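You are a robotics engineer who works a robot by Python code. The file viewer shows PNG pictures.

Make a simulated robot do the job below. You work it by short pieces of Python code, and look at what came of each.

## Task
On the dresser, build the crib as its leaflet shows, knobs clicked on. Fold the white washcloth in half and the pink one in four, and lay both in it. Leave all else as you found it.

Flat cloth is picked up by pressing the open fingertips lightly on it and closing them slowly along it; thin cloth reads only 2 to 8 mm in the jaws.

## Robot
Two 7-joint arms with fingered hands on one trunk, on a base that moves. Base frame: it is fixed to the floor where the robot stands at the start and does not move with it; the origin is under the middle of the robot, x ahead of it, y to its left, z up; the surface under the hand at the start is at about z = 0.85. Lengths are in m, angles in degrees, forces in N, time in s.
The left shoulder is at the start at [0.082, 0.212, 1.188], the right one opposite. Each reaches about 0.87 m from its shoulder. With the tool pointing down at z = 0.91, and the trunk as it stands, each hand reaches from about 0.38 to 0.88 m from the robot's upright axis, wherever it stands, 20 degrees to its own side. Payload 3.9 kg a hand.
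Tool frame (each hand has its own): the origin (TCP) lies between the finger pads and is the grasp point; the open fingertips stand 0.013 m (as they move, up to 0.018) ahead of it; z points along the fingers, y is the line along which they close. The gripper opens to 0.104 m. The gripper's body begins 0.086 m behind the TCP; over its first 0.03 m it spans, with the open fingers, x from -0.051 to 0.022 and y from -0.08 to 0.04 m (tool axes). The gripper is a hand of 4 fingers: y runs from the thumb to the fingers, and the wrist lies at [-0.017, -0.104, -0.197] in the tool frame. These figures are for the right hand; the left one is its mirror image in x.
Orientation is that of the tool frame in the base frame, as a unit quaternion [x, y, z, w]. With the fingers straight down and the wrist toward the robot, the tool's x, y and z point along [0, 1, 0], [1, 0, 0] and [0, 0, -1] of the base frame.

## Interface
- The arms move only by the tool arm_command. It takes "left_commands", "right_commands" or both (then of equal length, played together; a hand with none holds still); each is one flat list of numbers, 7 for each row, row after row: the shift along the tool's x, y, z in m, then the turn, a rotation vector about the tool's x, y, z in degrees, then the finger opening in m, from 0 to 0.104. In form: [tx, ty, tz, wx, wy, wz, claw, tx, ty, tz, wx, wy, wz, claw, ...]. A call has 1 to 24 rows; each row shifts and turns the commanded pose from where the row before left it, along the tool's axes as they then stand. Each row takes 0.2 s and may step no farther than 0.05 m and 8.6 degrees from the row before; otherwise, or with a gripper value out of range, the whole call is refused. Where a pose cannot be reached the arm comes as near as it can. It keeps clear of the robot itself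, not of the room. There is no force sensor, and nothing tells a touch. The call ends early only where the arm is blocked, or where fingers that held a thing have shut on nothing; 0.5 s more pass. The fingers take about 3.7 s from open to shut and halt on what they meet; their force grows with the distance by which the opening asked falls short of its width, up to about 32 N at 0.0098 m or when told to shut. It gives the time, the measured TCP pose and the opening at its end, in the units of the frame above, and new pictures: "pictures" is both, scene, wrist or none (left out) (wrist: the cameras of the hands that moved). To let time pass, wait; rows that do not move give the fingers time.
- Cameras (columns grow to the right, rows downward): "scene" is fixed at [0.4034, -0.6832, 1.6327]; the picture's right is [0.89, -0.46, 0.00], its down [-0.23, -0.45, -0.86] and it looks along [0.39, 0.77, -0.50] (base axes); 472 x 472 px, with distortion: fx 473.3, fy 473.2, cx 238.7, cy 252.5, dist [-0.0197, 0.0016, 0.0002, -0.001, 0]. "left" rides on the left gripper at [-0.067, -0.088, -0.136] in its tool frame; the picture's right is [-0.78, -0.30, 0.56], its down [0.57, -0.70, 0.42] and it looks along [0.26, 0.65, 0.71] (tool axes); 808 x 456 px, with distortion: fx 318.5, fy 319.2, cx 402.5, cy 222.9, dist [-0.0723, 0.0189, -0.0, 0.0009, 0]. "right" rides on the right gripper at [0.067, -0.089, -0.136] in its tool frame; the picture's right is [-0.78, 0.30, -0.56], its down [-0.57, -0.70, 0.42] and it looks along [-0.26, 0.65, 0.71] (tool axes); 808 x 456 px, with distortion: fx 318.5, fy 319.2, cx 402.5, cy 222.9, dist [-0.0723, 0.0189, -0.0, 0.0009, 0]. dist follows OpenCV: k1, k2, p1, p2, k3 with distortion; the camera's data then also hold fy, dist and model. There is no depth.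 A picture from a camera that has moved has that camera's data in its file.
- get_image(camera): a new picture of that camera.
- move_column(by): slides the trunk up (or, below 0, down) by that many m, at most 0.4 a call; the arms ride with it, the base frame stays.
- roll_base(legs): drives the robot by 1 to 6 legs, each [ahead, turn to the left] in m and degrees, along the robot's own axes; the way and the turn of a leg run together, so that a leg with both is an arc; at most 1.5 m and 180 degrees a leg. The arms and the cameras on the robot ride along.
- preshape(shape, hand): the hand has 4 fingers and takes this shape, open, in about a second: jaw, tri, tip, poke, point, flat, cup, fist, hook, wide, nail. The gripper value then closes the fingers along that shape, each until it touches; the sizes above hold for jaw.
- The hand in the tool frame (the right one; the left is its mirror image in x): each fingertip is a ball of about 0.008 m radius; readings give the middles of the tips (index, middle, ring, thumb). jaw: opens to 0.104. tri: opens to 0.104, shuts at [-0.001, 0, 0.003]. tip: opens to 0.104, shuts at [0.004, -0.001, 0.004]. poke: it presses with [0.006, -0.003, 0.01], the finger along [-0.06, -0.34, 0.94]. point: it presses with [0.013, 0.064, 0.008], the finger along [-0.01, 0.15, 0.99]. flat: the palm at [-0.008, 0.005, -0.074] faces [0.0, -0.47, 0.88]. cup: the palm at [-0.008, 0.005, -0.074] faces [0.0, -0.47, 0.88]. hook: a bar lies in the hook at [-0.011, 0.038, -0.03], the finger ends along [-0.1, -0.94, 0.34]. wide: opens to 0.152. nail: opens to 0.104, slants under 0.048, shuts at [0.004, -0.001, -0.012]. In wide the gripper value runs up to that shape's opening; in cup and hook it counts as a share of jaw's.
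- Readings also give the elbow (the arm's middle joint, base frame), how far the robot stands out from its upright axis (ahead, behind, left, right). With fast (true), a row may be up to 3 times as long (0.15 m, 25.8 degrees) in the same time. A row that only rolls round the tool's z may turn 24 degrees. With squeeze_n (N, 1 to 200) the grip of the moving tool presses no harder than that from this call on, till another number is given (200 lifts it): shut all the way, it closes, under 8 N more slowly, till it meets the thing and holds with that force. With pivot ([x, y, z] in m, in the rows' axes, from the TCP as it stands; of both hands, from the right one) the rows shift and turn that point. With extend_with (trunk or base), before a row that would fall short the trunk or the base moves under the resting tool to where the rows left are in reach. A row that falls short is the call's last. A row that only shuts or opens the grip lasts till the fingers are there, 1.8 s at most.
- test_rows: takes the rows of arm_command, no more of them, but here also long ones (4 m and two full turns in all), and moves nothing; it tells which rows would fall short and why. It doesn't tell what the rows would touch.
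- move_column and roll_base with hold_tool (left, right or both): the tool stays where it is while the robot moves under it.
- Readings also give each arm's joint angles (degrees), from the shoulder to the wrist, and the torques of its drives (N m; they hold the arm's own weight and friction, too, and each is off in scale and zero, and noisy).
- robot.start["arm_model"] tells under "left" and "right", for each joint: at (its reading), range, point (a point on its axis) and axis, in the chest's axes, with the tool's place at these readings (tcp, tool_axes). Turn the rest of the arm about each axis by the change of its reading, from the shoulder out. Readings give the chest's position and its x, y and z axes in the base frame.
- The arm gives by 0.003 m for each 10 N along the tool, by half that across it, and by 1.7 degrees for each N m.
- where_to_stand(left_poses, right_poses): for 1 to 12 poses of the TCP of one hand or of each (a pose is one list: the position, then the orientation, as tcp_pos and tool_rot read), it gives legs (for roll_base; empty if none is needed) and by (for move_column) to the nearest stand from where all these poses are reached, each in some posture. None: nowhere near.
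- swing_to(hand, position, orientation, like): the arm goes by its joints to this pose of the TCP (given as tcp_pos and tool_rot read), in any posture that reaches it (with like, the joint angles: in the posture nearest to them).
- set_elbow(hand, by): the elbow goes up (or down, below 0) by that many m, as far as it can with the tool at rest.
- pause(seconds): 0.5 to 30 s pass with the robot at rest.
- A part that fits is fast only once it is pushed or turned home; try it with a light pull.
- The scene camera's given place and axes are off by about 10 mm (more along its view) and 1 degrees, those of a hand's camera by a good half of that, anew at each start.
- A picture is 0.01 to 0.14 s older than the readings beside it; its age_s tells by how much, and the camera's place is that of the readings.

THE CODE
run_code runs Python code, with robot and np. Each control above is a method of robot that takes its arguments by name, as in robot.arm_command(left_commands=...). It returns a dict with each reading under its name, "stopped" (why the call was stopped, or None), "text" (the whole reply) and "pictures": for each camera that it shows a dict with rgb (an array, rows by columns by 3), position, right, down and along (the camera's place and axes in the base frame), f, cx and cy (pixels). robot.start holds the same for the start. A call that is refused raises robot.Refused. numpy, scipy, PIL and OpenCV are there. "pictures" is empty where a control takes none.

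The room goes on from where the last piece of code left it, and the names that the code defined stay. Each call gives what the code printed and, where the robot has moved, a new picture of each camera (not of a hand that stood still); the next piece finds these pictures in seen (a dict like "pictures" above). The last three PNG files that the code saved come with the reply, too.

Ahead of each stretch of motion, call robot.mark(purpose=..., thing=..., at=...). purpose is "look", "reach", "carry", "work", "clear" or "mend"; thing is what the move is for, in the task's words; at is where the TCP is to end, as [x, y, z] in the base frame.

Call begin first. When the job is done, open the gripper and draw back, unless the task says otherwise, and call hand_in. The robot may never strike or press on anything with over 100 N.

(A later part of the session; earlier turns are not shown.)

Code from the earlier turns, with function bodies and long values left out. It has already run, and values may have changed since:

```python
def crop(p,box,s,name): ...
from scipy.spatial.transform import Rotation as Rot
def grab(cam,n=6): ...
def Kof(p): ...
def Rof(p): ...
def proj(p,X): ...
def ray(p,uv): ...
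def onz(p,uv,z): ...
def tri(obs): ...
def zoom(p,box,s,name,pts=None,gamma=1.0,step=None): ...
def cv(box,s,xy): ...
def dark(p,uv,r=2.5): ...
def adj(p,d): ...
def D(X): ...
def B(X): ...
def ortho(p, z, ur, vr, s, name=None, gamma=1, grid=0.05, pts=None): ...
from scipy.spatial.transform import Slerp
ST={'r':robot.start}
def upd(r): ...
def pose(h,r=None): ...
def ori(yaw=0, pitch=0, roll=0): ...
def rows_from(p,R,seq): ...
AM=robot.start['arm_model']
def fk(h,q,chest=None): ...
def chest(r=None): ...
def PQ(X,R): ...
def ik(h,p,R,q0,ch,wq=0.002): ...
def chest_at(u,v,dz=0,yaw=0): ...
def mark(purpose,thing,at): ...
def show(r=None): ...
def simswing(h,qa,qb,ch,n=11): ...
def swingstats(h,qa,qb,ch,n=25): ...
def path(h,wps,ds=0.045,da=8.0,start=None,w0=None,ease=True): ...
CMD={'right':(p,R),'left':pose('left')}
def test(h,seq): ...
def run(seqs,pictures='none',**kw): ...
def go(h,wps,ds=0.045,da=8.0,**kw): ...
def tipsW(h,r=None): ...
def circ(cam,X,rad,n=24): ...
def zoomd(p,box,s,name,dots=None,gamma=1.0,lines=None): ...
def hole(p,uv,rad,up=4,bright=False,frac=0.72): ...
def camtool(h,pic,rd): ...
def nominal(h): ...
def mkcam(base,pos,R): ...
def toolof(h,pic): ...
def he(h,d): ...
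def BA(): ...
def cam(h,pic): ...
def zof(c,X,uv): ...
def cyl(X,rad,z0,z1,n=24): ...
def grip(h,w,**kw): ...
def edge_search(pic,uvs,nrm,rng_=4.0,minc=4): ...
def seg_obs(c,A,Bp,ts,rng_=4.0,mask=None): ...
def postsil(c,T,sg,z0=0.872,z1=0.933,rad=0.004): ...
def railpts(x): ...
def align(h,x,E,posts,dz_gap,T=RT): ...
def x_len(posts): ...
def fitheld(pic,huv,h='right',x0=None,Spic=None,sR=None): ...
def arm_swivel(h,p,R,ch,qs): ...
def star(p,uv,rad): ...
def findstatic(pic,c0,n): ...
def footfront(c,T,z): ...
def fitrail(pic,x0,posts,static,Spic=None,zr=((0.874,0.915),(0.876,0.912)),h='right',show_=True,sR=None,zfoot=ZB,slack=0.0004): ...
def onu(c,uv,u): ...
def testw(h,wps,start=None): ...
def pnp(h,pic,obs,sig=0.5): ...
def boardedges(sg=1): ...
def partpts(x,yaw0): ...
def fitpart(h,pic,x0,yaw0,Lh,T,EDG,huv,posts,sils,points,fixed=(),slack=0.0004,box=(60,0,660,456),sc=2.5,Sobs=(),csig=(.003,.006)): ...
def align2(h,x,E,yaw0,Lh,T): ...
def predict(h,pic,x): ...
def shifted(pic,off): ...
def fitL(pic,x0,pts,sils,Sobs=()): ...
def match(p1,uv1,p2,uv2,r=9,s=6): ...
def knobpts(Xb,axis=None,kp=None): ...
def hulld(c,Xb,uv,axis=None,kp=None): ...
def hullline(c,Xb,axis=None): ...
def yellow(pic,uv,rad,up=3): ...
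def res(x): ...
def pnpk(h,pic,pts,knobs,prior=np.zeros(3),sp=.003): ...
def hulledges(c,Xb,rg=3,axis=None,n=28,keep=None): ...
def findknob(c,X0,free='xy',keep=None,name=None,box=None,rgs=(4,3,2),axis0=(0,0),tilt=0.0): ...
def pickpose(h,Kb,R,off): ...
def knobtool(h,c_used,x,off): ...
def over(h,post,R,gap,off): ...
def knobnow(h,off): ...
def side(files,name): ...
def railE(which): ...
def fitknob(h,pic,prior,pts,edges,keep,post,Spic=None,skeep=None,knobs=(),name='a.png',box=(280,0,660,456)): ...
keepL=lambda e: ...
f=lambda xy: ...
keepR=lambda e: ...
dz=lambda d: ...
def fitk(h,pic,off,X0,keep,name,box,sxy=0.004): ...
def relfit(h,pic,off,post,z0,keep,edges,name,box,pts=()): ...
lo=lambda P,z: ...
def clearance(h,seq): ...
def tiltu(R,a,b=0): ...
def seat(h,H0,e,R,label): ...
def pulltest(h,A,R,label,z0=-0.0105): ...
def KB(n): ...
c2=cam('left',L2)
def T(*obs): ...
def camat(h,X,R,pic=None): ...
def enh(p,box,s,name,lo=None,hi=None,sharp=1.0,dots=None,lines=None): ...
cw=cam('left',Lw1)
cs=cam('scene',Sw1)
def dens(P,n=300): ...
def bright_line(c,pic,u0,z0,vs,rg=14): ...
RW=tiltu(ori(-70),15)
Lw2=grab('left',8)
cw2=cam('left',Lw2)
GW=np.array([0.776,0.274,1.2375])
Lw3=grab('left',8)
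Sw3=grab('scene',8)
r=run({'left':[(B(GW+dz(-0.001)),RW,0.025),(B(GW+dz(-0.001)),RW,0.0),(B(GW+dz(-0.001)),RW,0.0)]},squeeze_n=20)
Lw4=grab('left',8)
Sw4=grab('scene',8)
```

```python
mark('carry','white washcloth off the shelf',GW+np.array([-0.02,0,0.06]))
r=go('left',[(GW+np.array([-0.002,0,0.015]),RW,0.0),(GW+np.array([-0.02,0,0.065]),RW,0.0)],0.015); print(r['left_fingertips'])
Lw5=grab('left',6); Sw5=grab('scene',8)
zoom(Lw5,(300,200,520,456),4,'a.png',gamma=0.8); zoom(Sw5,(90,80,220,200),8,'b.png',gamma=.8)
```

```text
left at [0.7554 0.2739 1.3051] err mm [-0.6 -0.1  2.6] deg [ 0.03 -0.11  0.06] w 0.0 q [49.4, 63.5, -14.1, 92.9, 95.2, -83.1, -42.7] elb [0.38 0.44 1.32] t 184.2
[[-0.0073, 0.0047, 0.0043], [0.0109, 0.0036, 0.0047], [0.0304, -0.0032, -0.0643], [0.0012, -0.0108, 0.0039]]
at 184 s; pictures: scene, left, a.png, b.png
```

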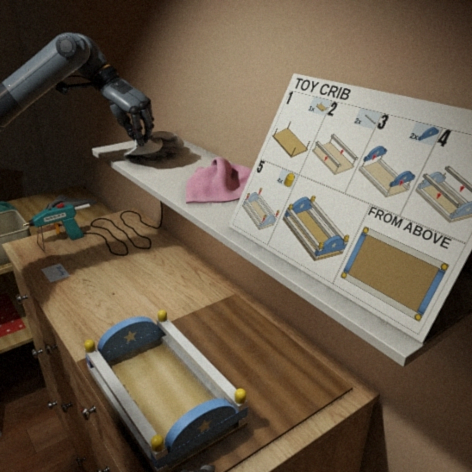

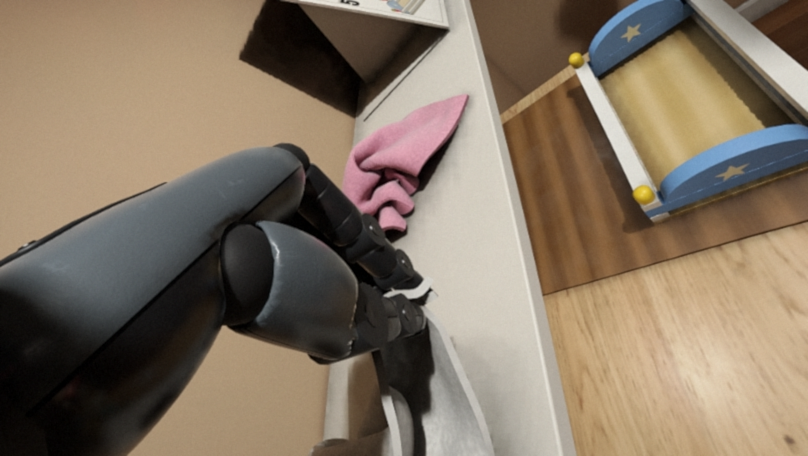

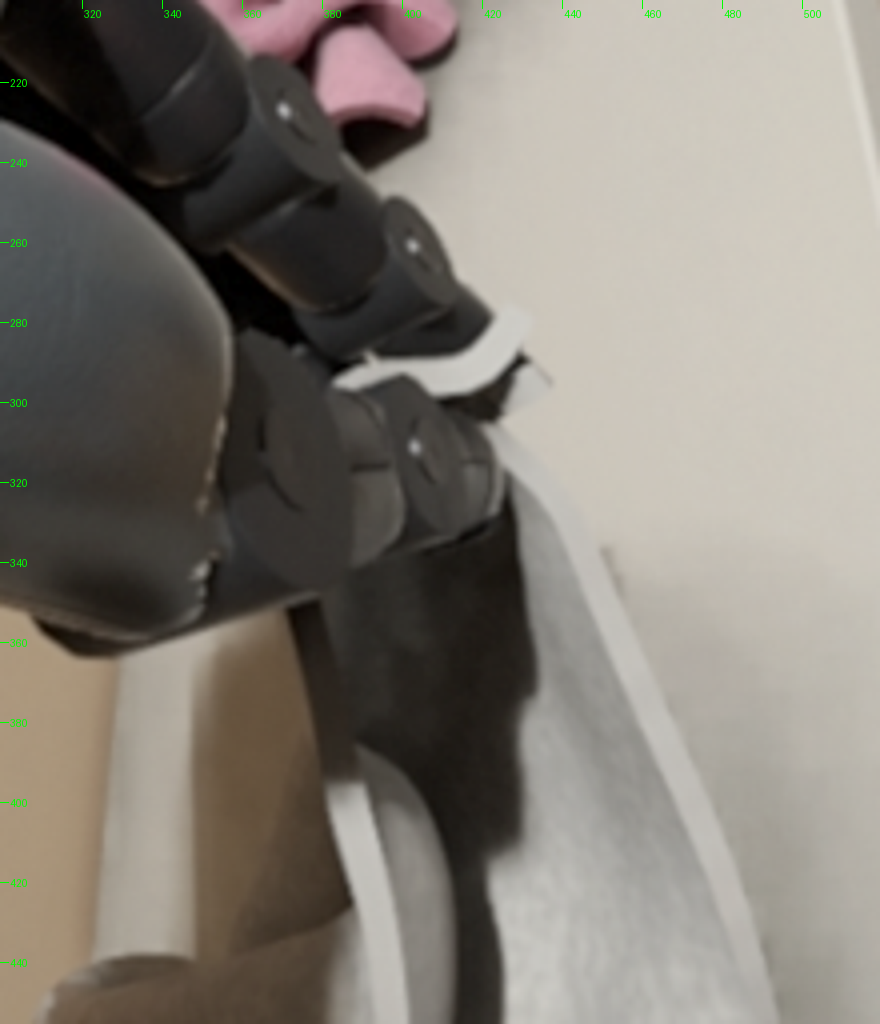

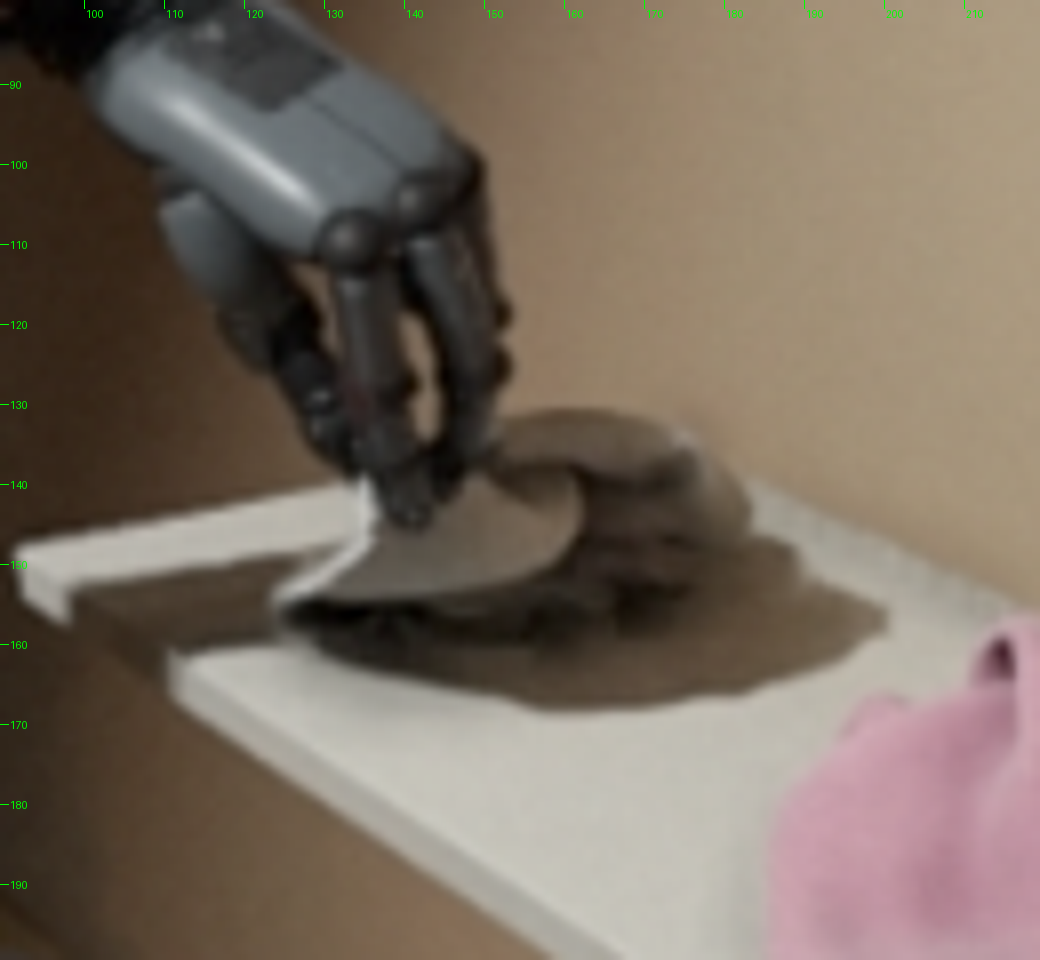

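```python
HW=np.array([0.57,0.28,1.28]); RH=ori(-15,0,-30)
wp=[(np.array([0.72,0.29,1.39]),tiltu(ori(-55,0,-8),12),0.),(np.array([0.63,0.295,1.41]),ori(-30,0,-22),0.),(np.array([0.575,0.285,1.35]),ori(-18,0,-29),0.),(HW,RH,0.)]
sL=path('left',wp,0.028); print(len(sL),test('left',sL))
mark('carry','white washcloth off the shelf',HW)
r=run({'left':sL}); print(r['left_fingertips'])
Lw6=grab('left',6); Sw6=grab('scene',8); Rw6=grab('right',4)
zoom(Lw6,(280,150,620,456),3,'a.png',gamma=0.8); zoom(Sw6,(0,80,200,320),4.5,'b.png',gamma=.8); zoom(Rw6,(0,0,808,456),1.4,'c.png',gamma=.8)
```

```text
14 every row is in reach
left at [0.5706 0.2805 1.281 ] err mm [0.6 0.5 1. ] deg [-0.13 -0.12 -0.36] w 0.0 q [-5.5, 69.5, 31.3, 128.8, 102.7, -77.7, 27.7] elb [0.2  0.49 1.27] t 187.7
[[-0.0071, 0.0044, 0.0042], [0.0109, 0.0036, 0.0047], [0.0304, -0.0032, -0.0643], [0.0025, -0.0103, 0.0041]]
at 190 s; pictures: scene, left, a.png, b.png, c.png
```

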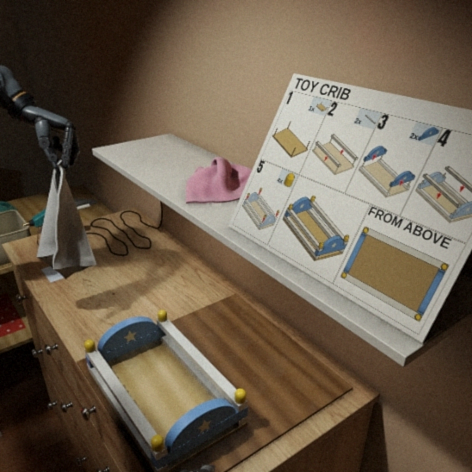

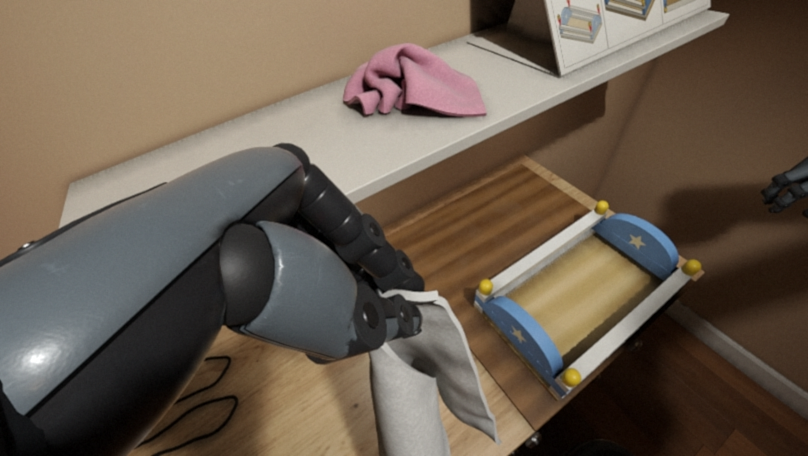

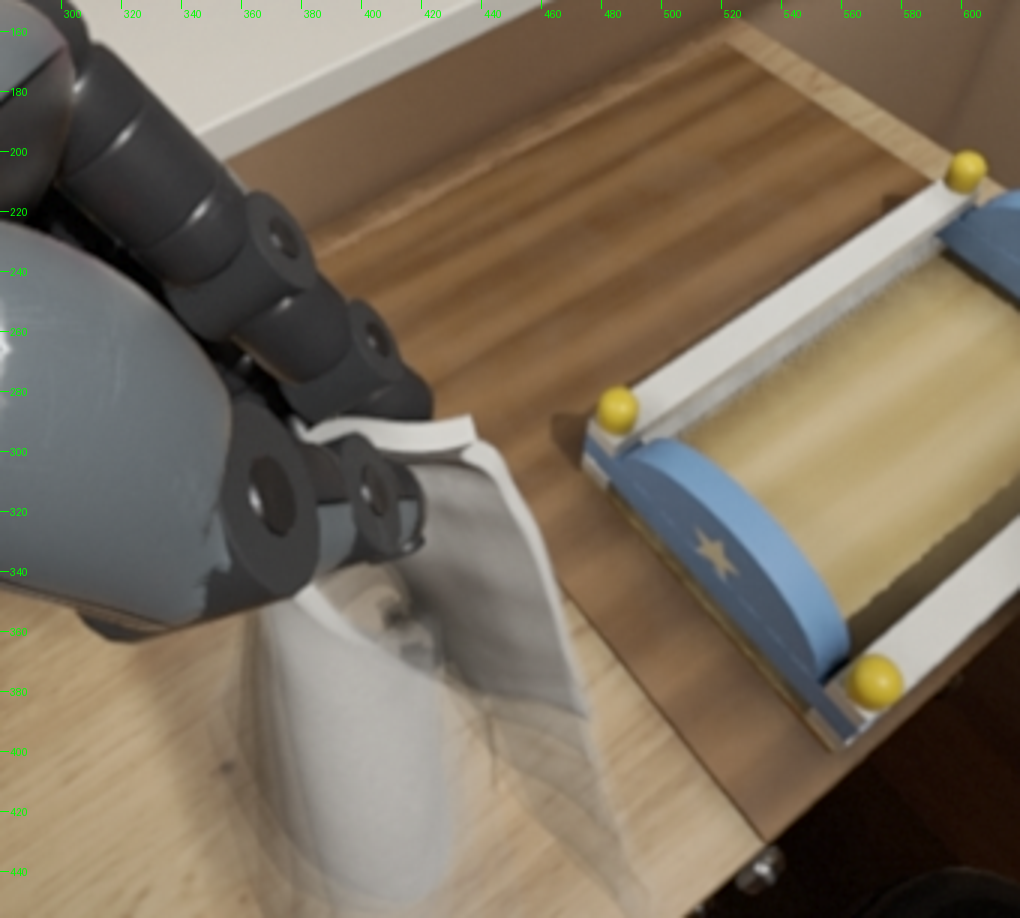

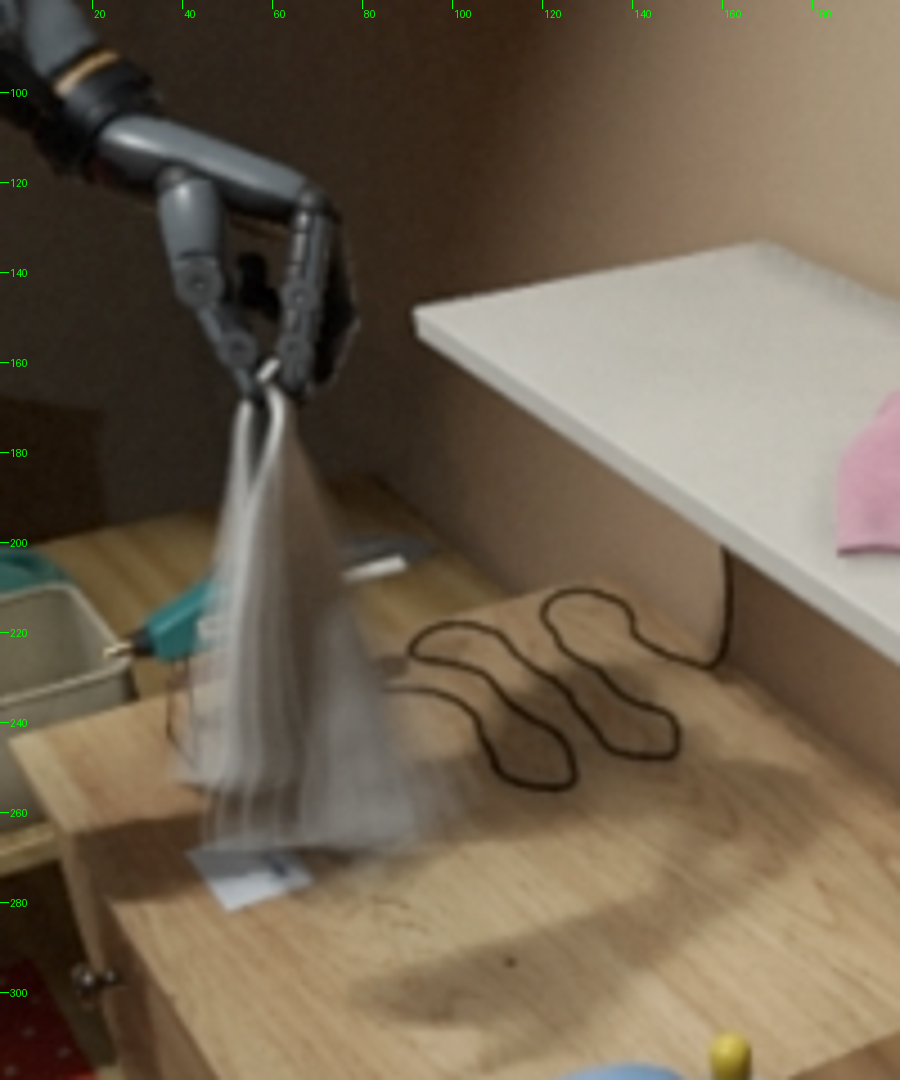

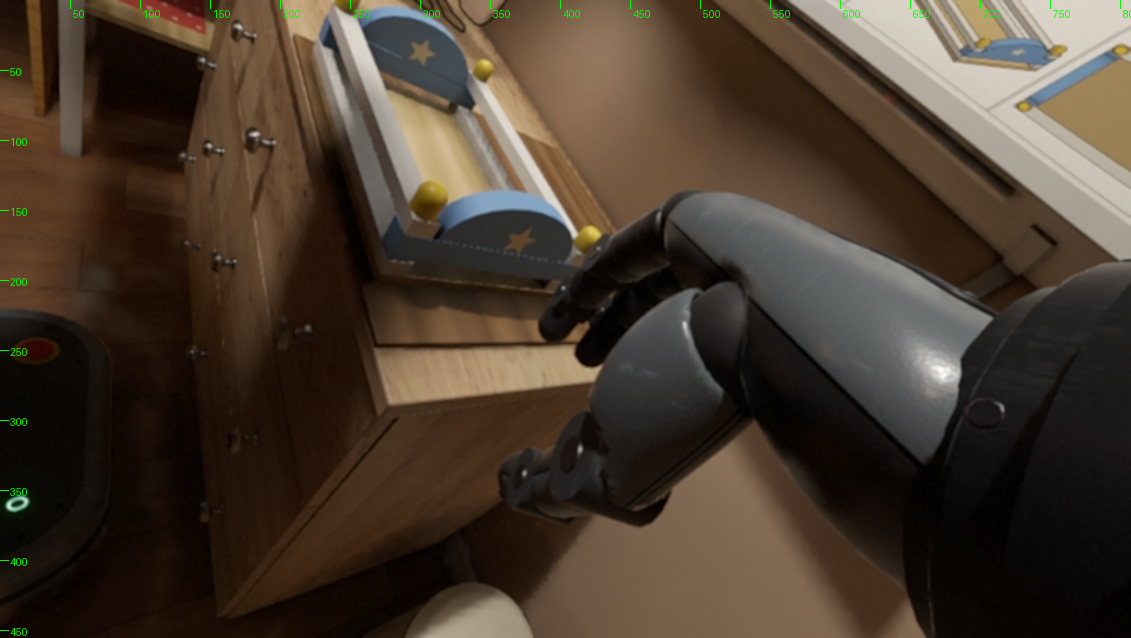

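```python
Lw6=grab('left',3); Sw6=grab('scene',3); print(Lw6['sd'],Sw6['sd'])
r=robot.get_image(camera='left'); print(r['text'][:200])
zoom(Lw6,(280,150,620,456),3,'a.png',gamma=0.8); zoom(Sw6,(0,130,160,310),6,'b.png',gamma=.8)
```

```text
2.1331995944177544 1.8878778763421695
taken
at 194 s; pictures: a.png, b.png
```

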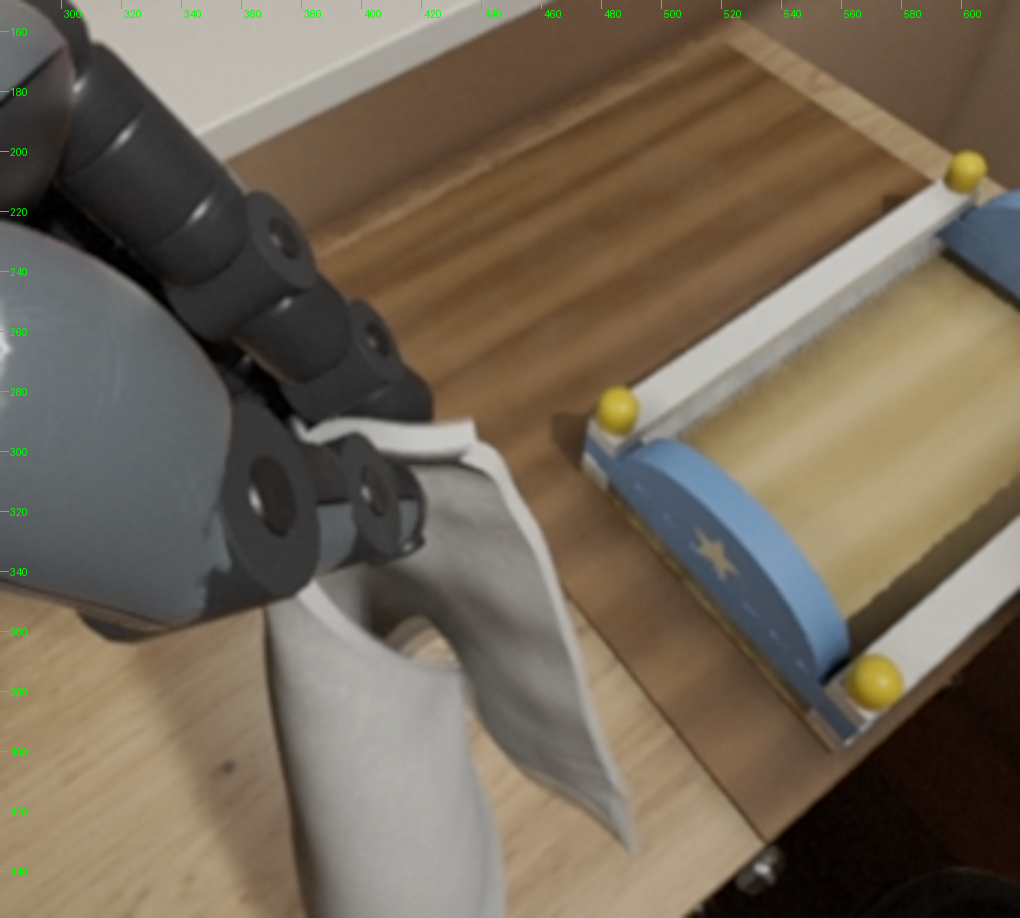

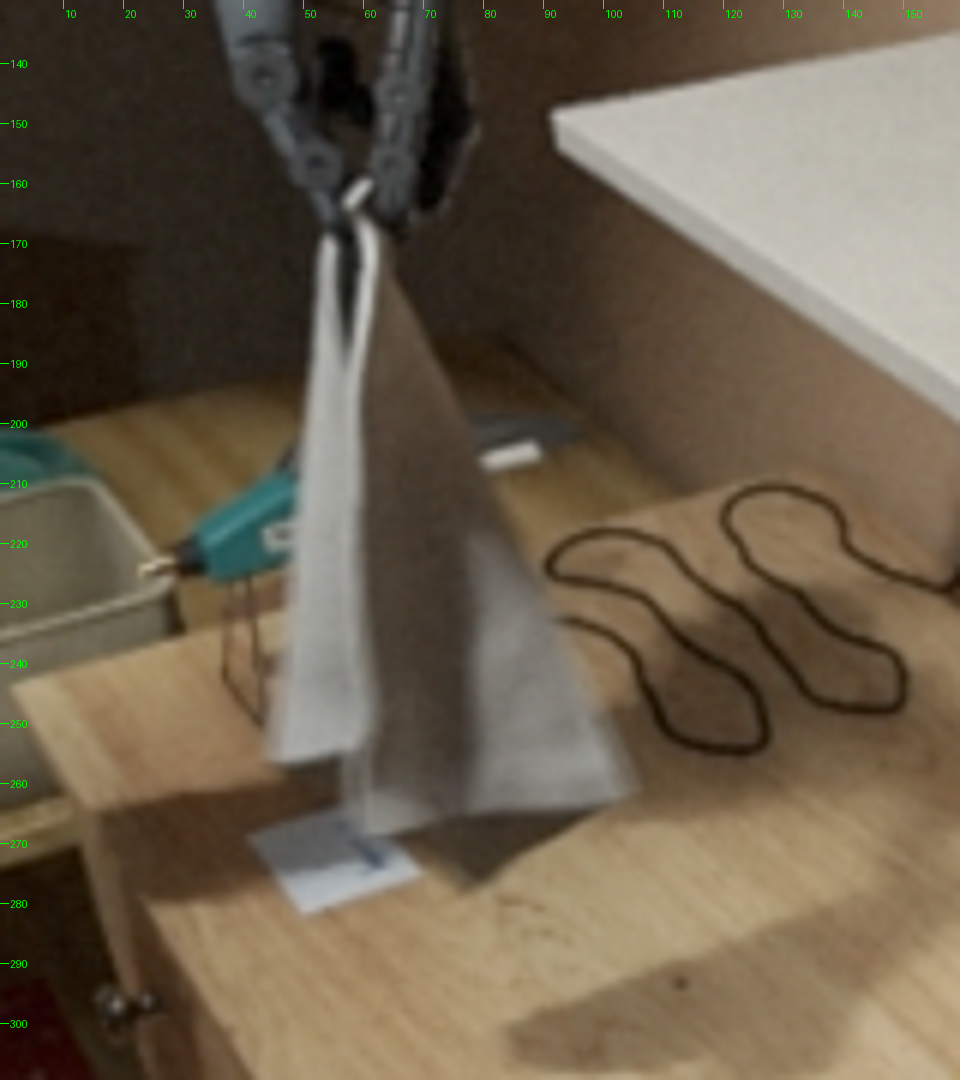

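```python
cl=cam('left',Lw6); cs=cam('scene',Sw6)
Cn=T((cs,(60,268)),(cl,(492,434)))
tip=T((cs,(58,162)),(cl,(437,293)))
print('hem length',np.linalg.norm(Cn-tip))
Cb=T((cs,(105,261)),(cl,(418,356)))
Cd=D(onu(cs,np.array([77.,278]),0.6)); print(Cd)
Lw6b=grab('left',1); Sw6b=grab('scene',1)
zoom(Lw6b,(340,270,540,456),5,'a.png',gamma=0.8); zoom(Sw6b,(0,130,160,310),6,'b.png',gamma=.8)
```

```text
[0.5051 0.2406 1.0561] [[-0.8, 0.2], [-0.9, -1.9]]
[0.5555 0.2659 1.2918] [[-0.3, 0.2], [-0.7, -1.4]]
hem length 0.24227611453029665
[0.6174 0.2538 1.0277] [[-0.1, 0.0], [-0.1, -0.2]]
[0.67355739 0.35898919 0.86852685]
at 198 s; pictures: a.png, b.png
```

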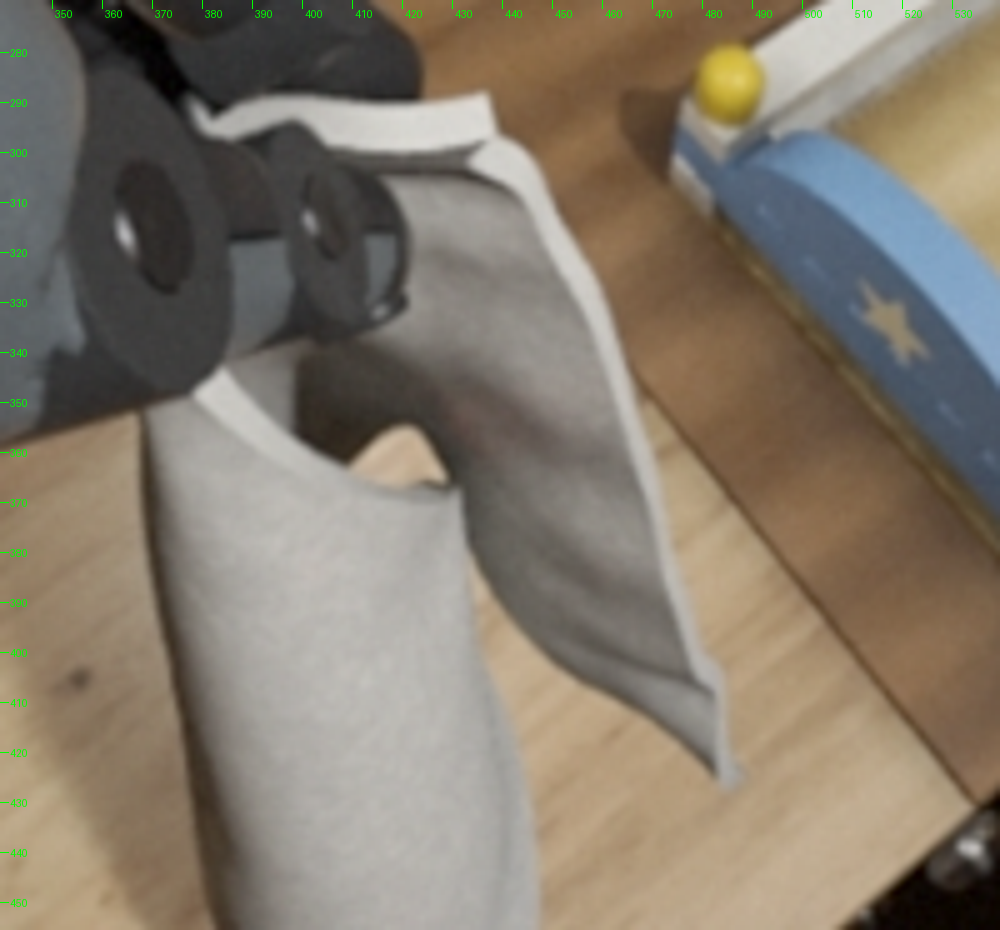

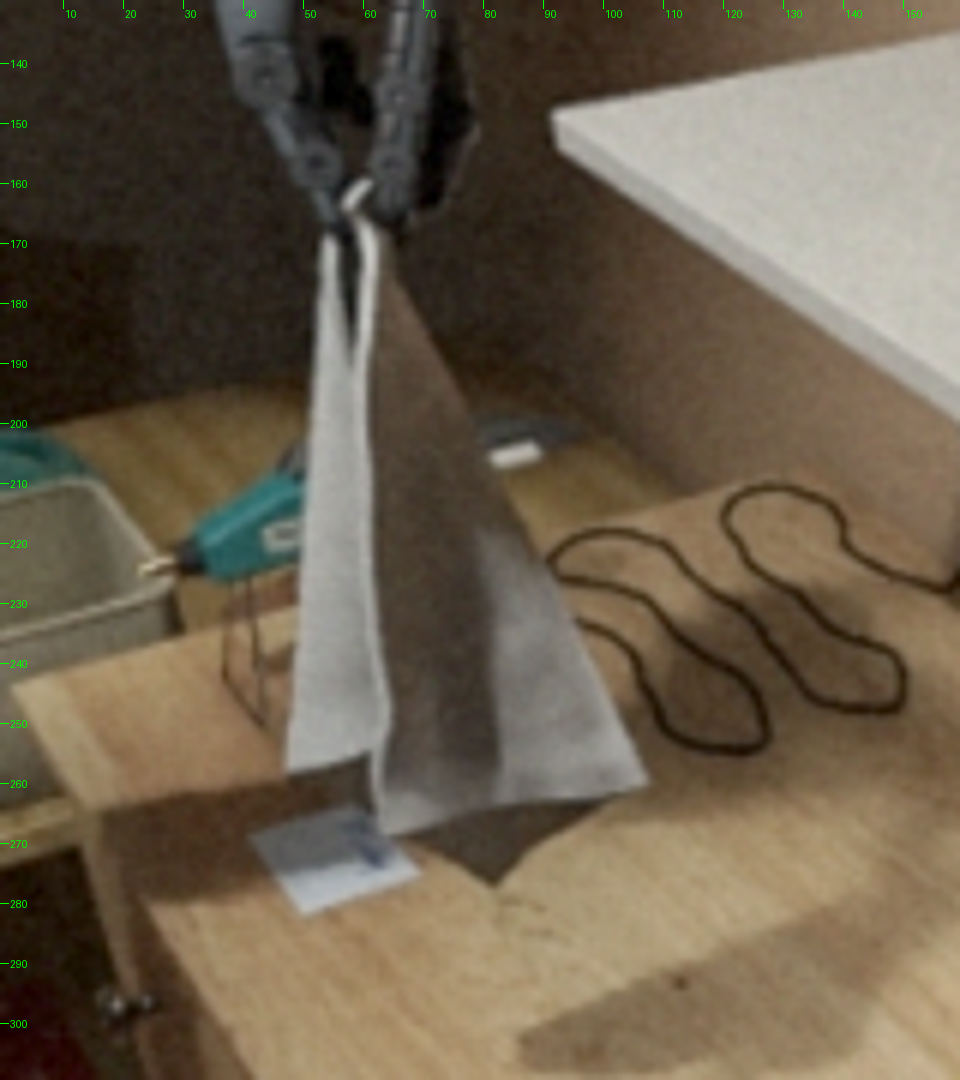

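```python
HW2=np.array([0.595,0.12,1.33]); RH2=ori(40,0,-30)
def smooth(h,X,R,w,n):
    p0,R0=CMD[h]; sl=Slerp([0,1],Rot.concatenate([R0,R])); t=np.linspace(0,1,n+1)[1:]; s=t-np.sin(2*np.pi*t)/(2*np.pi)
    return [(p0+(B(X)-p0)*k,sl(min(k,1)),w) for k in s]
sL=smooth('left',HW2,RH2,0.,14); print(test('left',sL))
RG=ori(-20,0,68); Xc=np.array([0.592,0.046,1.105]); PG=Xc-D(RG.apply([0,0,0.07])); print(PG)
ch=chest(); q0=np.array(ST['r']['right_joint angles'])
rng=np.random.default_rng(0); lo_,hi_=np.array(AM['right']['range']).T
qs=[[40,60,-30,110,60,-40,0],[20,40,0,110,30,-30,0],[60,80,-50,120,90,-30,-30],[30,20,0,100,0,-30,30],[50,50,-50,110,100,-30,-60]]
for o in arm_swivel('right',B(PG),RG,ch,qs):
    st_=swingstats('right',q0,np.array(o[1]),ch); print(o,np.round(st_[:3],3))
```

```text
left hand would fall short: row 7, 8, 9, 10, 11, 12 (row 7: joint 4 at its end (1 is at the shoulder); short by 0.008 m and 2.0 degrees; another posture of the arm reaches the last pose; with extend_with the robot looks for a place from which the rows are in reach)
[ 0.56980191 -0.01498875  1.13122246]
(11, [3.0, 52.0, -53.0, 133.0, -31.0, -37.0, 143.0], [0.22, -0.45, 1.16]) [0.093 0.155 0.097]
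(9, [-15.0, 28.0, -41.0, 135.0, -13.0, -36.0, 102.0], [0.13, -0.35, 1.1]) [0.098 0.232 0.124]
(8, [-17.0, 23.0, -40.0, 136.0, -10.0, -37.0, 94.0], [0.12, -0.33, 1.09]) [0.096 0.251 0.125]
(0, [78.0, 68.0, -102.0, 143.0, 164.0, 60.0, 4.0], [0.41, -0.44, 1.39]) [0.082 0.086 0.   ]
(0, [78.0, 68.0, -102.0, 143.0, 164.0, 60.0, 4.0], [0.41, -0.44, 1.39]) [0.082 0.086 0.   ]
at 201 s; pictures: scene
```

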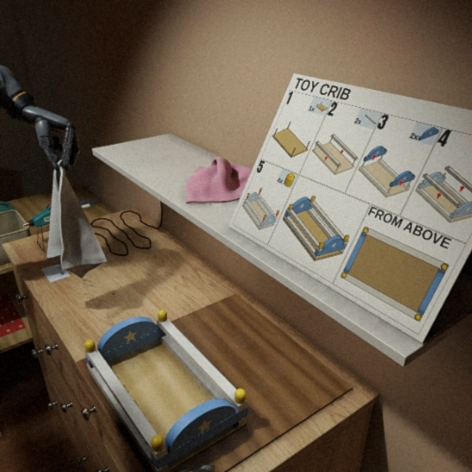

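```python
off0=np.array([-0.062,-0.04,-0.225])
for X,yaw in (([0.63,0.17,1.32],30),([0.635,0.14,1.32],30),([0.635,0.19,1.30],35),([0.635,0.17,1.30],25)):
    HW2=np.array(X); RH2=ori(yaw,0,-30); sL=smooth('left',HW2,RH2,0.,14)
    ql,e=ik('left',B(HW2),RH2,np.array(ST['r']['left_joint angles']),ch)
    Xc=HW2+Rot.from_euler('z',yaw+15,degrees=True).apply(off0); az=7+yaw+15+15
    RG=ori(az-90,0,65); PG=Xc-D(RG.apply([0,0,0.07]))
    print(X,yaw,test('left',sL)[:60],ql.round(0),[float(min(clearance('left',[s]) for s in sL))],PG.round(3),az)
    for o in arm_swivel('right',B(PG),RG,ch,qs)[:2]:
        st_=swingstats('right',q0,np.array(o[1]),ch); print('   ',o,np.round(st_[:3],3))
```

```text
[0.63, 0.17, 1.32] 30 every row is in reach [-16. 119.  32. 141.  74. -53. 116.] [0.077] [0.59  0.039 1.125] 67
    (17, [14.0, 40.0, -62.0, 127.0, -29.0, -51.0, 140.0], [0.28, -0.4, 1.14]) [0.082 0.167 0.111]
    (17, [-4.0, 21.0, -49.0, 127.0, -25.0, -45.0, 111.0], [0.19, -0.32, 1.08]) [0.076 0.227 0.136]
[0.635, 0.14, 1.32] 30 every row is in reach [  37.   55.  -16.  142.   46. -103.   99.] [0.075] [0.595 0.009 1.125] 67
    (15, [11.0, 45.0, -57.0, 129.0, -27.0, -47.0, 140.0], [0.26, -0.42, 1.15]) [0.07  0.158 0.1  ]
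    (14, [-7.0, 24.0, -45.0, 130.0, -20.0, -43.0, 107.0], [0.17, -0.33, 1.09]) [0.075 0.226 0.128]
[0.635, 0.19, 1.3] 35 every row is in reach [-18. 118.  29. 142.  67. -55. 122.] [0.07] [0.606 0.056 1.105] 72
    (23, [14.0, 37.0, -59.0, 121.0, -25.0, -42.0, 135.0], [0.28, -0.38, 1.13]) [0.07  0.161 0.112]
    (23, [-3.0, 18.0, -47.0, 121.0, -17.0, -40.0, 102.0], [0.19, -0.3, 1.08]) [0.077 0.21  0.139]
[0.635, 0.17, 1.3] 25 every row is in reach [-19. 119.  29. 141.  71. -47. 112.] [0.065] [0.583 0.043 1.105] 62
    (21, [-6.0, 20.0, -53.0, 123.0, -37.0, -46.0, 121.0], [0.18, -0.31, 1.08]) [0.101 0.227 0.155]
    (21, [-8.0, 18.0, -51.0, 123.0, -37.0, -45.0, 118.0], [0.16, -0.3, 1.08]) [0.097 0.232 0.156]
at 207 s; pictures: scene
```

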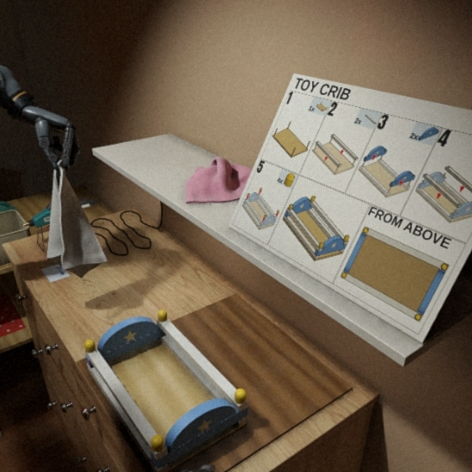

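```python
def best(h,X,R,ch,qs_=None):
    qs_=qs_ or [[40,60,-30,110,60,-60,0],[20,40,0,110,30,-30,60],[30,70,-10,120,90,-60,0]]
    o=arm_swivel(h,B(X),R,ch,qs_); o=[x for x in o if x[1][5]<0]; return o[0] if o else None
poses=[('left',[0.62,0.17,1.30],ori(30,0,-30)),('left',[0.53,0.035,1.13],ori(-25,0,0)),('right',[0.53,-0.175,1.13],ori(25,0,0)),('left',[0.53,0.035,0.91],ori(-25,0,0)),('left',[0.65,0.035,0.91],ori(-25,15,0)),('left',[0.76,0.06,1.24],ori(0,0,0)),('right',[0.76,0.06,1.24],ori(20,0,0)),('right',[0.92,0.02,1.24],ori(20,15,0)),('right',[0.62,0.21,0.87],ori(35,0,10)),('left',[0.56,0.42,0.87],ori(0,0,0)),('left',[0.56,0.42,1.1],ori(0,0,0))]
for ub in (0.12,0.05):
    chx=chest_at(ub,-0.011,1.361-1.152); print('base u',ub)
    for h,X,R_ in poses: print('  ',h,X,best(h,np.array(X),R_,chx))
```

```text
base u 0.12
   left [0.62, 0.17, 1.3] (0, [27.0, 40.0, -7.0, 144.0, 34.0, -111.0, 85.0], [0.35, 0.38, 1.18])
   left [0.53, 0.035, 1.13] (0, [16.0, 29.0, -42.0, 144.0, 14.0, -100.0, 37.0], [0.29, 0.33, 1.11])
   right [0.53, -0.175, 1.13] (0, [-2.0, -19.0, -12.0, 144.0, -8.0, -110.0, -25.0], [0.21, -0.13, 1.09])
   left [0.53, 0.035, 0.91] (26, [-5.0, 28.0, -49.0, 118.0, -4.0, -61.0, 32.0], [0.18, 0.33, 1.09])
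   left [0.65, 0.035, 0.91] (43, [15.0, 37.0, -58.0, 101.0, -9.0, -38.0, 56.0], [0.28, 0.36, 1.13])
   left [0.76, 0.06, 1.24] (19, [59.0, 37.0, -41.0, 103.0, 39.0, -96.0, 57.0], [0.46, 0.32, 1.28])
   right [0.76, 0.06, 1.24] (28, [69.0, 21.0, -46.0, 89.0, 41.0, -87.0, 45.0], [0.49, -0.25, 1.29])
   right [0.92, 0.02, 1.24] (39, [74.0, 16.0, -43.0, 57.0, 36.0, -57.0, 29.0], [0.49, -0.22, 1.31])
   right [0.62, 0.21, 0.87] (18, [35.0, -5.0, -64.0, 61.0, 14.0, -44.0, 42.0], [0.36, -0.17, 1.13])
   left [0.56, 0.42, 0.87] (42, [-12.0, 74.0, -35.0, 102.0, 15.0, -21.0, 60.0], [0.17, 0.49, 1.26])
   left [0.56, 0.42, 1.1] (13, [-12.0, 34.0, 22.0, 131.0, 41.0, -86.0, 4.0], [0.15, 0.38, 1.13])
base u 0.05
   left [0.62, 0.17, 1.3] (12, [37.0, 64.0, -20.0, 132.0, 48.0, -89.0, 97.0], [0.28, 0.45, 1.28])
   left [0.53, 0.035, 1.13] (12, [24.0, 29.0, -37.0, 132.0, 22.0, -95.0, 34.0], [0.26, 0.32, 1.13])
   right [0.53, -0.175, 1.13] (6, [11.0, 42.0, -18.0, 138.0, 37.0, -88.0, 23.0], [0.2, -0.42, 1.15])
   left [0.53, 0.035, 0.91] (36, [4.0, 22.0, -44.0, 108.0, 3.0, -61.0, 26.0], [0.16, 0.3, 1.09])
   left [0.65, 0.035, 0.91] (54, [22.0, 31.0, -54.0, 89.0, 0.0, -35.0, 47.0], [0.25, 0.33, 1.13])
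   left [0.76, 0.06, 1.24] (27, [66.0, 30.0, -41.0, 83.0, 38.0, -88.0, 49.0], [0.41, 0.28, 1.29])
   right [0.76, 0.06, 1.24] (36, [75.0, 15.0, -45.0, 67.0, 43.0, -79.0, 36.0], [0.42, -0.21, 1.32])
   right [0.92, 0.02, 1.24] None
   right [0.62, 0.21, 0.87] (9, [47.0, -14.0, -55.0, 37.0, 25.0, -36.0, 28.0], [0.32, -0.11, 1.18])
   left [0.56, 0.42, 0.87] (50, [1.0, 67.0, -38.0, 94.0, 31.0, -27.0, 44.0], [0.15, 0.47, 1.23])
   left [0.56, 0.42, 1.1] (25, [-2.0, 41.0, 14.0, 119.0, 41.0, -82.0, 9.0], [0.14, 0.41, 1.15])
at 207 s; pictures: none, as the robot has not moved
```

```python
mark('carry','white washcloth, room for both arms',HW)
r=upd(robot.roll_base(legs=[[-0.065,0]],hold_tool='left')); print(r['text'][:100]); CMD['right']=pose('right'); show()
print((D(pose('left')[0]-CMD['left'][0])*1000).round(1), r['left_fingertips']); CMD['left']=pose('left')
ch=chest(); q0=np.array(ST['r']['right_joint angles'])
for X,yaw in (([0.62,0.15,1.32],35),([0.62,0.13,1.32],35),([0.61,0.15,1.32],30)):
    HW2=np.array(X); RH2=ori(yaw,0,-30); sL=smooth('left',HW2,RH2,0.,14)
    Xc=HW2+Rot.from_euler('z',yaw+15,degrees=True).apply(off0); az=7+yaw+15+15
    RG=ori(az-90,0,65); PG=Xc-D(RG.apply([0,0,0.07]))
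    print(X,yaw,test('left',sL)[:60],[float(min(clearance('left',[s]) for s in sL))],PG.round(3),az)
    for o in arm_swivel('right',B(PG),RG,ch,qs)[:4]:
        st_=swingstats('right',q0,np.array(o[1]),ch); print('   ',o,np.round(st_[:3],3))
```

```text
time: 209.2
left_tcp_pos: [0.515, 0.3744, 1.2806]
left_tool_rot: [0.713, 0.653, -0.188, 0.175]
left_
left [0.5728 0.2781 1.2806] ypr [-15.09  -0.23 -29.75] w 0.0 q [10.5, 75.0, 13.2, 117.8, 101.2, -73.0, 26.3] elb [0.187 0.491 1.301]
right [ 0.395  -0.4122  1.0009] ypr [ 47.92 -14.84  -0.05] w 0.0486 q [103.1, 125.1, -145.7, 114.2, 164.1, -34.3, -106.9] elb [ 0.08  -0.506  1.429]
t 209.2 base [ 0.062 -0.012] -0.22 chest [ 0.057 -0.011  1.361] stopped None
[ 2.8 -1.9  0.6] [[-0.0071, 0.0044, 0.0042], [0.0109, 0.0036, 0.0047], [0.0304, -0.0032, -0.0643], [0.0025, -0.0103, 0.0041]]
[0.62, 0.15, 1.32] 35 every row is in reach [0.078] [0.591 0.016 1.125] 72
    (24, [15.0, 40.0, -51.0, 120.0, -12.0, -38.0, 126.0], [0.22, -0.4, 1.14]) [0.078 0.143 0.085]
    (23, [2.0, 19.0, -37.0, 121.0, -1.0, -42.0, 92.0], [0.16, -0.31, 1.08]) [0.071 0.196 0.102]
    (22, [-1.0, 13.0, -35.0, 122.0, 1.0, -44.0, 84.0], [0.15, -0.28, 1.07]) [0.075 0.215 0.107]
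[0.62, 0.13, 1.32] 35 every row is in reach [0.078] [ 0.591 -0.004  1.125] 72
    (22, [13.0, 42.0, -48.0, 122.0, -10.0, -36.0, 124.0], [0.21, -0.41, 1.14]) [0.072 0.143 0.079]
    (21, [0.0, 20.0, -35.0, 123.0, 2.0, -42.0, 90.0], [0.15, -0.32, 1.08]) [0.075 0.2   0.1  ]
    (20, [-2.0, 14.0, -32.0, 124.0, 5.0, -44.0, 81.0], [0.14, -0.29, 1.08]) [0.07  0.219 0.099]
[0.61, 0.15, 1.32] 30 every row is in reach [0.079] [0.57  0.019 1.125] 67
    (21, [15.0, 41.0, -55.0, 123.0, -22.0, -45.0, 136.0], [0.22, -0.4, 1.14]) [0.095 0.152 0.093]
    (21, [-1.0, 19.0, -42.0, 123.0, -15.0, -44.0, 104.0], [0.14, -0.31, 1.08]) [0.096 0.211 0.12 ]
    (20, [-4.0, 14.0, -40.0, 124.0, -14.0, -44.0, 97.0], [0.13, -0.29, 1.08]) [0.096 0.23  0.122]
at 210 s; pictures: scene, right
```

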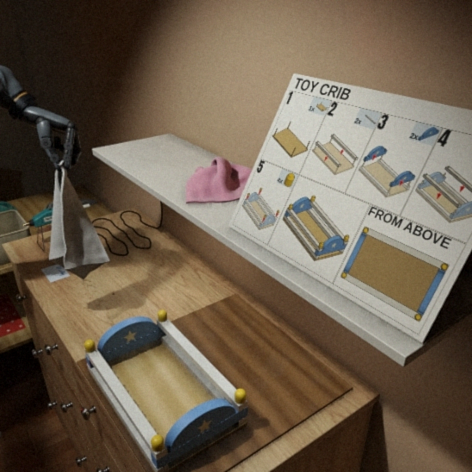

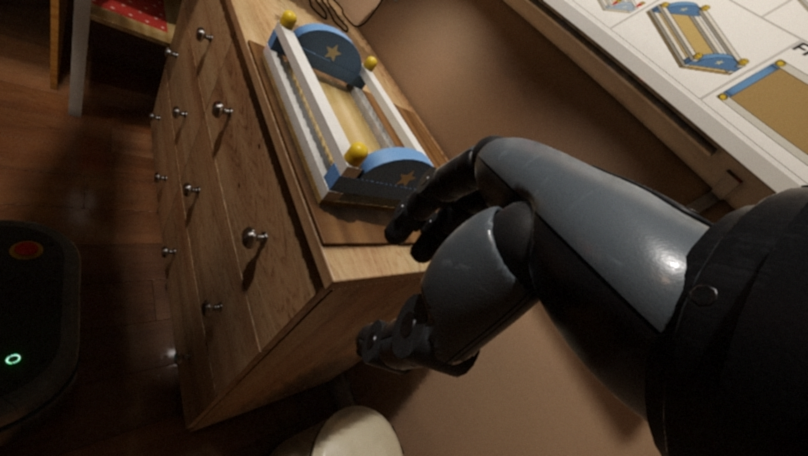

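```python
HW2=np.array([0.62,0.15,1.32]); RH2=ori(35,0,-30)
RG=ori(-18,0,65); PG=np.array([0.585,0.0,1.13])
mark('reach','free corner of the white washcloth',PG)
r=upd(robot.set_elbow(hand='right',by=-0.25)); CMD['right']=pose('right'); show()
wpR=[(np.array([0.48,-0.28,1.09]),ori(20,5,25),0.05),(np.array([0.55,-0.10,1.14]),ori(-10,0,55),0.055),(PG,RG,0.055)]
sR=path('right',wpR,0.04); print(len(sR),test('right',sR))
```

```text
left [0.573  0.278  1.2803] ypr [-15.15  -0.33 -29.85] w 0.0 q [10.5, 75.0, 13.1, 117.7, 101.1, -73.0, 26.2] elb [0.187 0.491 1.3  ]
right [ 0.3952 -0.4123  1.0008] ypr [ 47.92 -14.84  -0.05] w 0.0486 q [103.2, 125.0, -145.8, 114.1, 164.2, -34.3, -106.9] elb [ 0.08  -0.506  1.429]
t 210.6 base [ 0.062 -0.012] -0.22 chest [ 0.057 -0.011  1.361] stopped None
13 right hand would fall short: row 12, 13 (row 12: joint 1, 2, 5 at its end (1 is at the shoulder); short by 0.04 m and 4.0 degrees; another posture of the arm reaches the last pose; with extend_with the robot looks for a place from which the rows are in reach)
at 211 s; pictures: scene
```

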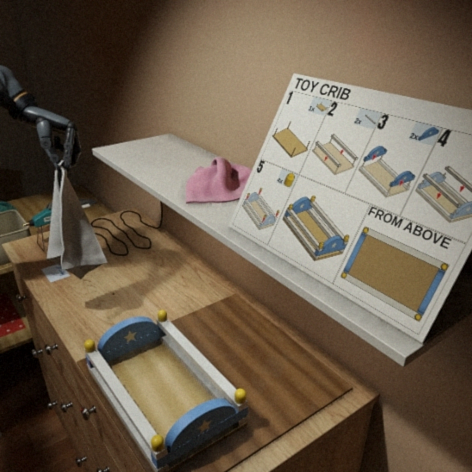

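```python
print(r['text'][:200])
ch=chest(); q0=np.array(ST['r']['right_joint angles'])
def swingpath(h,qa,qb,ch,n=13):
    out=[]
    for t in np.linspace(0,1,n):
        p,R,pts=fk(h,qa+(qb-qa)*t,ch); out.append(D(p).round(2).tolist())
    return out
qs2=[[40,60,-30,110,60,-40,0],[20,40,0,110,30,-30,0],[30,70,-50,120,30,-30,60],[50,80,-60,110,60,-30,30]]
for X,R_ in (([0.585,0,1.13],RG),([0.55,-0.12,1.14],ori(-5,10,45)),([0.52,-0.2,1.14],ori(10,10,30)),([0.55,-0.1,1.2],ori(-10,0,55))):
    for o in arm_swivel('right',B(X),R_,ch,qs2)[:4]:
        st_=swingstats('right',q0,np.array(o[1]),ch); print(X,o,np.round(st_[:3],3))
o=arm_swivel('right',B(PG),RG,ch,qs)[0]; print(swingpath('right',q0,np.array(o[1]),ch))
```

```text
time: 210.6
left_tcp_pos: [0.5152, 0.3744, 1.2803]
left_tool_rot: [0.713, 0.652, -0.188, 0.176]
left_gripper_width: 0.0
left_shape: tri
left_fingertips: [[-0.0071, 0.0044, 0.0042], [0.0109, 0.0036, 0.
[0.585, 0, 1.13] (22, [22.0, 51.0, -58.0, 122.0, -17.0, -37.0, 143.0], [0.24, -0.44, 1.19]) [0.079 0.127 0.066]
[0.585, 0, 1.13] (21, [13.0, 42.0, -49.0, 123.0, -10.0, -38.0, 125.0], [0.21, -0.41, 1.14]) [0.08  0.144 0.082]
[0.585, 0, 1.13] (19, [0.0, 21.0, -36.0, 125.0, 1.0, -42.0, 91.0], [0.15, -0.32, 1.08]) [0.078 0.205 0.099]
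[0.585, 0, 1.13] (13, [33.0, 59.0, -69.0, 122.0, -23.0, -37.0, 159.0], [0.28, -0.45, 1.23]) [0.081 0.122 0.047]
[0.55, -0.12, 1.14] (11, [28.0, 88.0, -61.0, 133.0, -16.0, -21.0, 142.0], [0.2, -0.52, 1.35]) [0.093 0.098 0.01 ]
[0.55, -0.12, 1.14] (9, [13.0, 82.0, -46.0, 135.0, -0.0, -24.0, 121.0], [0.18, -0.51, 1.31]) [0.105 0.078 0.015]
[0.55, -0.12, 1.14] (6, [-0.0, 65.0, -29.0, 138.0, 20.0, -34.0, 88.0], [0.15, -0.49, 1.22]) [0.105 0.111 0.036]
[0.55, -0.12, 1.14] (5, [-7.0, 35.0, -16.0, 139.0, 30.0, -52.0, 56.0], [0.12, -0.39, 1.12]) [0.102 0.196 0.049]
[0.52, -0.2, 1.14] (11, [15.0, 107.0, -48.0, 133.0, -12.0, -1.0, 130.0], [0.16, -0.51, 1.43]) [0.095 0.137 0.006]
[0.52, -0.2, 1.14] (11, [13.0, 107.0, -46.0, 133.0, -8.0, -2.0, 126.0], [0.16, -0.51, 1.43]) [0.097 0.132 0.005]
[0.52, -0.2, 1.14] (9, [6.0, 107.0, -38.0, 135.0, 5.0, -4.0, 114.0], [0.15, -0.52, 1.43]) [0.105 0.116 0.004]
[0.52, -0.2, 1.14] (3, [-10.0, 36.0, 3.0, 141.0, 54.0, -68.0, 27.0], [0.1, -0.41, 1.13]) [0.114 0.189 0.011]
[0.55, -0.1, 1.2] (4, [34.0, 92.0, -59.0, 140.0, 4.0, -22.0, 144.0], [0.21, -0.52, 1.37]) [0.085 0.083 0.002]
[0.55, -0.1, 1.2] (3, [19.0, 85.0, -42.0, 141.0, 17.0, -27.0, 127.0], [0.19, -0.52, 1.33]) [0.095 0.072 0.   ]
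[0.55, -0.1, 1.2] (1, [5.0, 65.0, -24.0, 143.0, 33.0, -41.0, 99.0], [0.17, -0.49, 1.23]) [0.101 0.119 0.009]
[0.55, -0.1, 1.2] (1, [-0.0, 35.0, -14.0, 143.0, 35.0, -61.0, 74.0], [0.15, -0.4, 1.12]) [0.098 0.202 0.023]
[[0.4, -0.41, 1.0], [0.39, -0.43, 0.99], [0.39, -0.43, 0.98], [0.4, -0.42, 0.97], [0.42, -0.4, 0.95], [0.45, -0.36, 0.94], [0.47, -0.3, 0.92], [0.48, -0.22, 0.92], [0.5, -0.15, 0.93], [0.52, -0.08, 0.96], [0.53, -0.02, 1.01], [0.56, 0.01, 1.06], [0.58, 0.0, 1.13]]
at 211 s; pictures: none, as the robot has not moved
```

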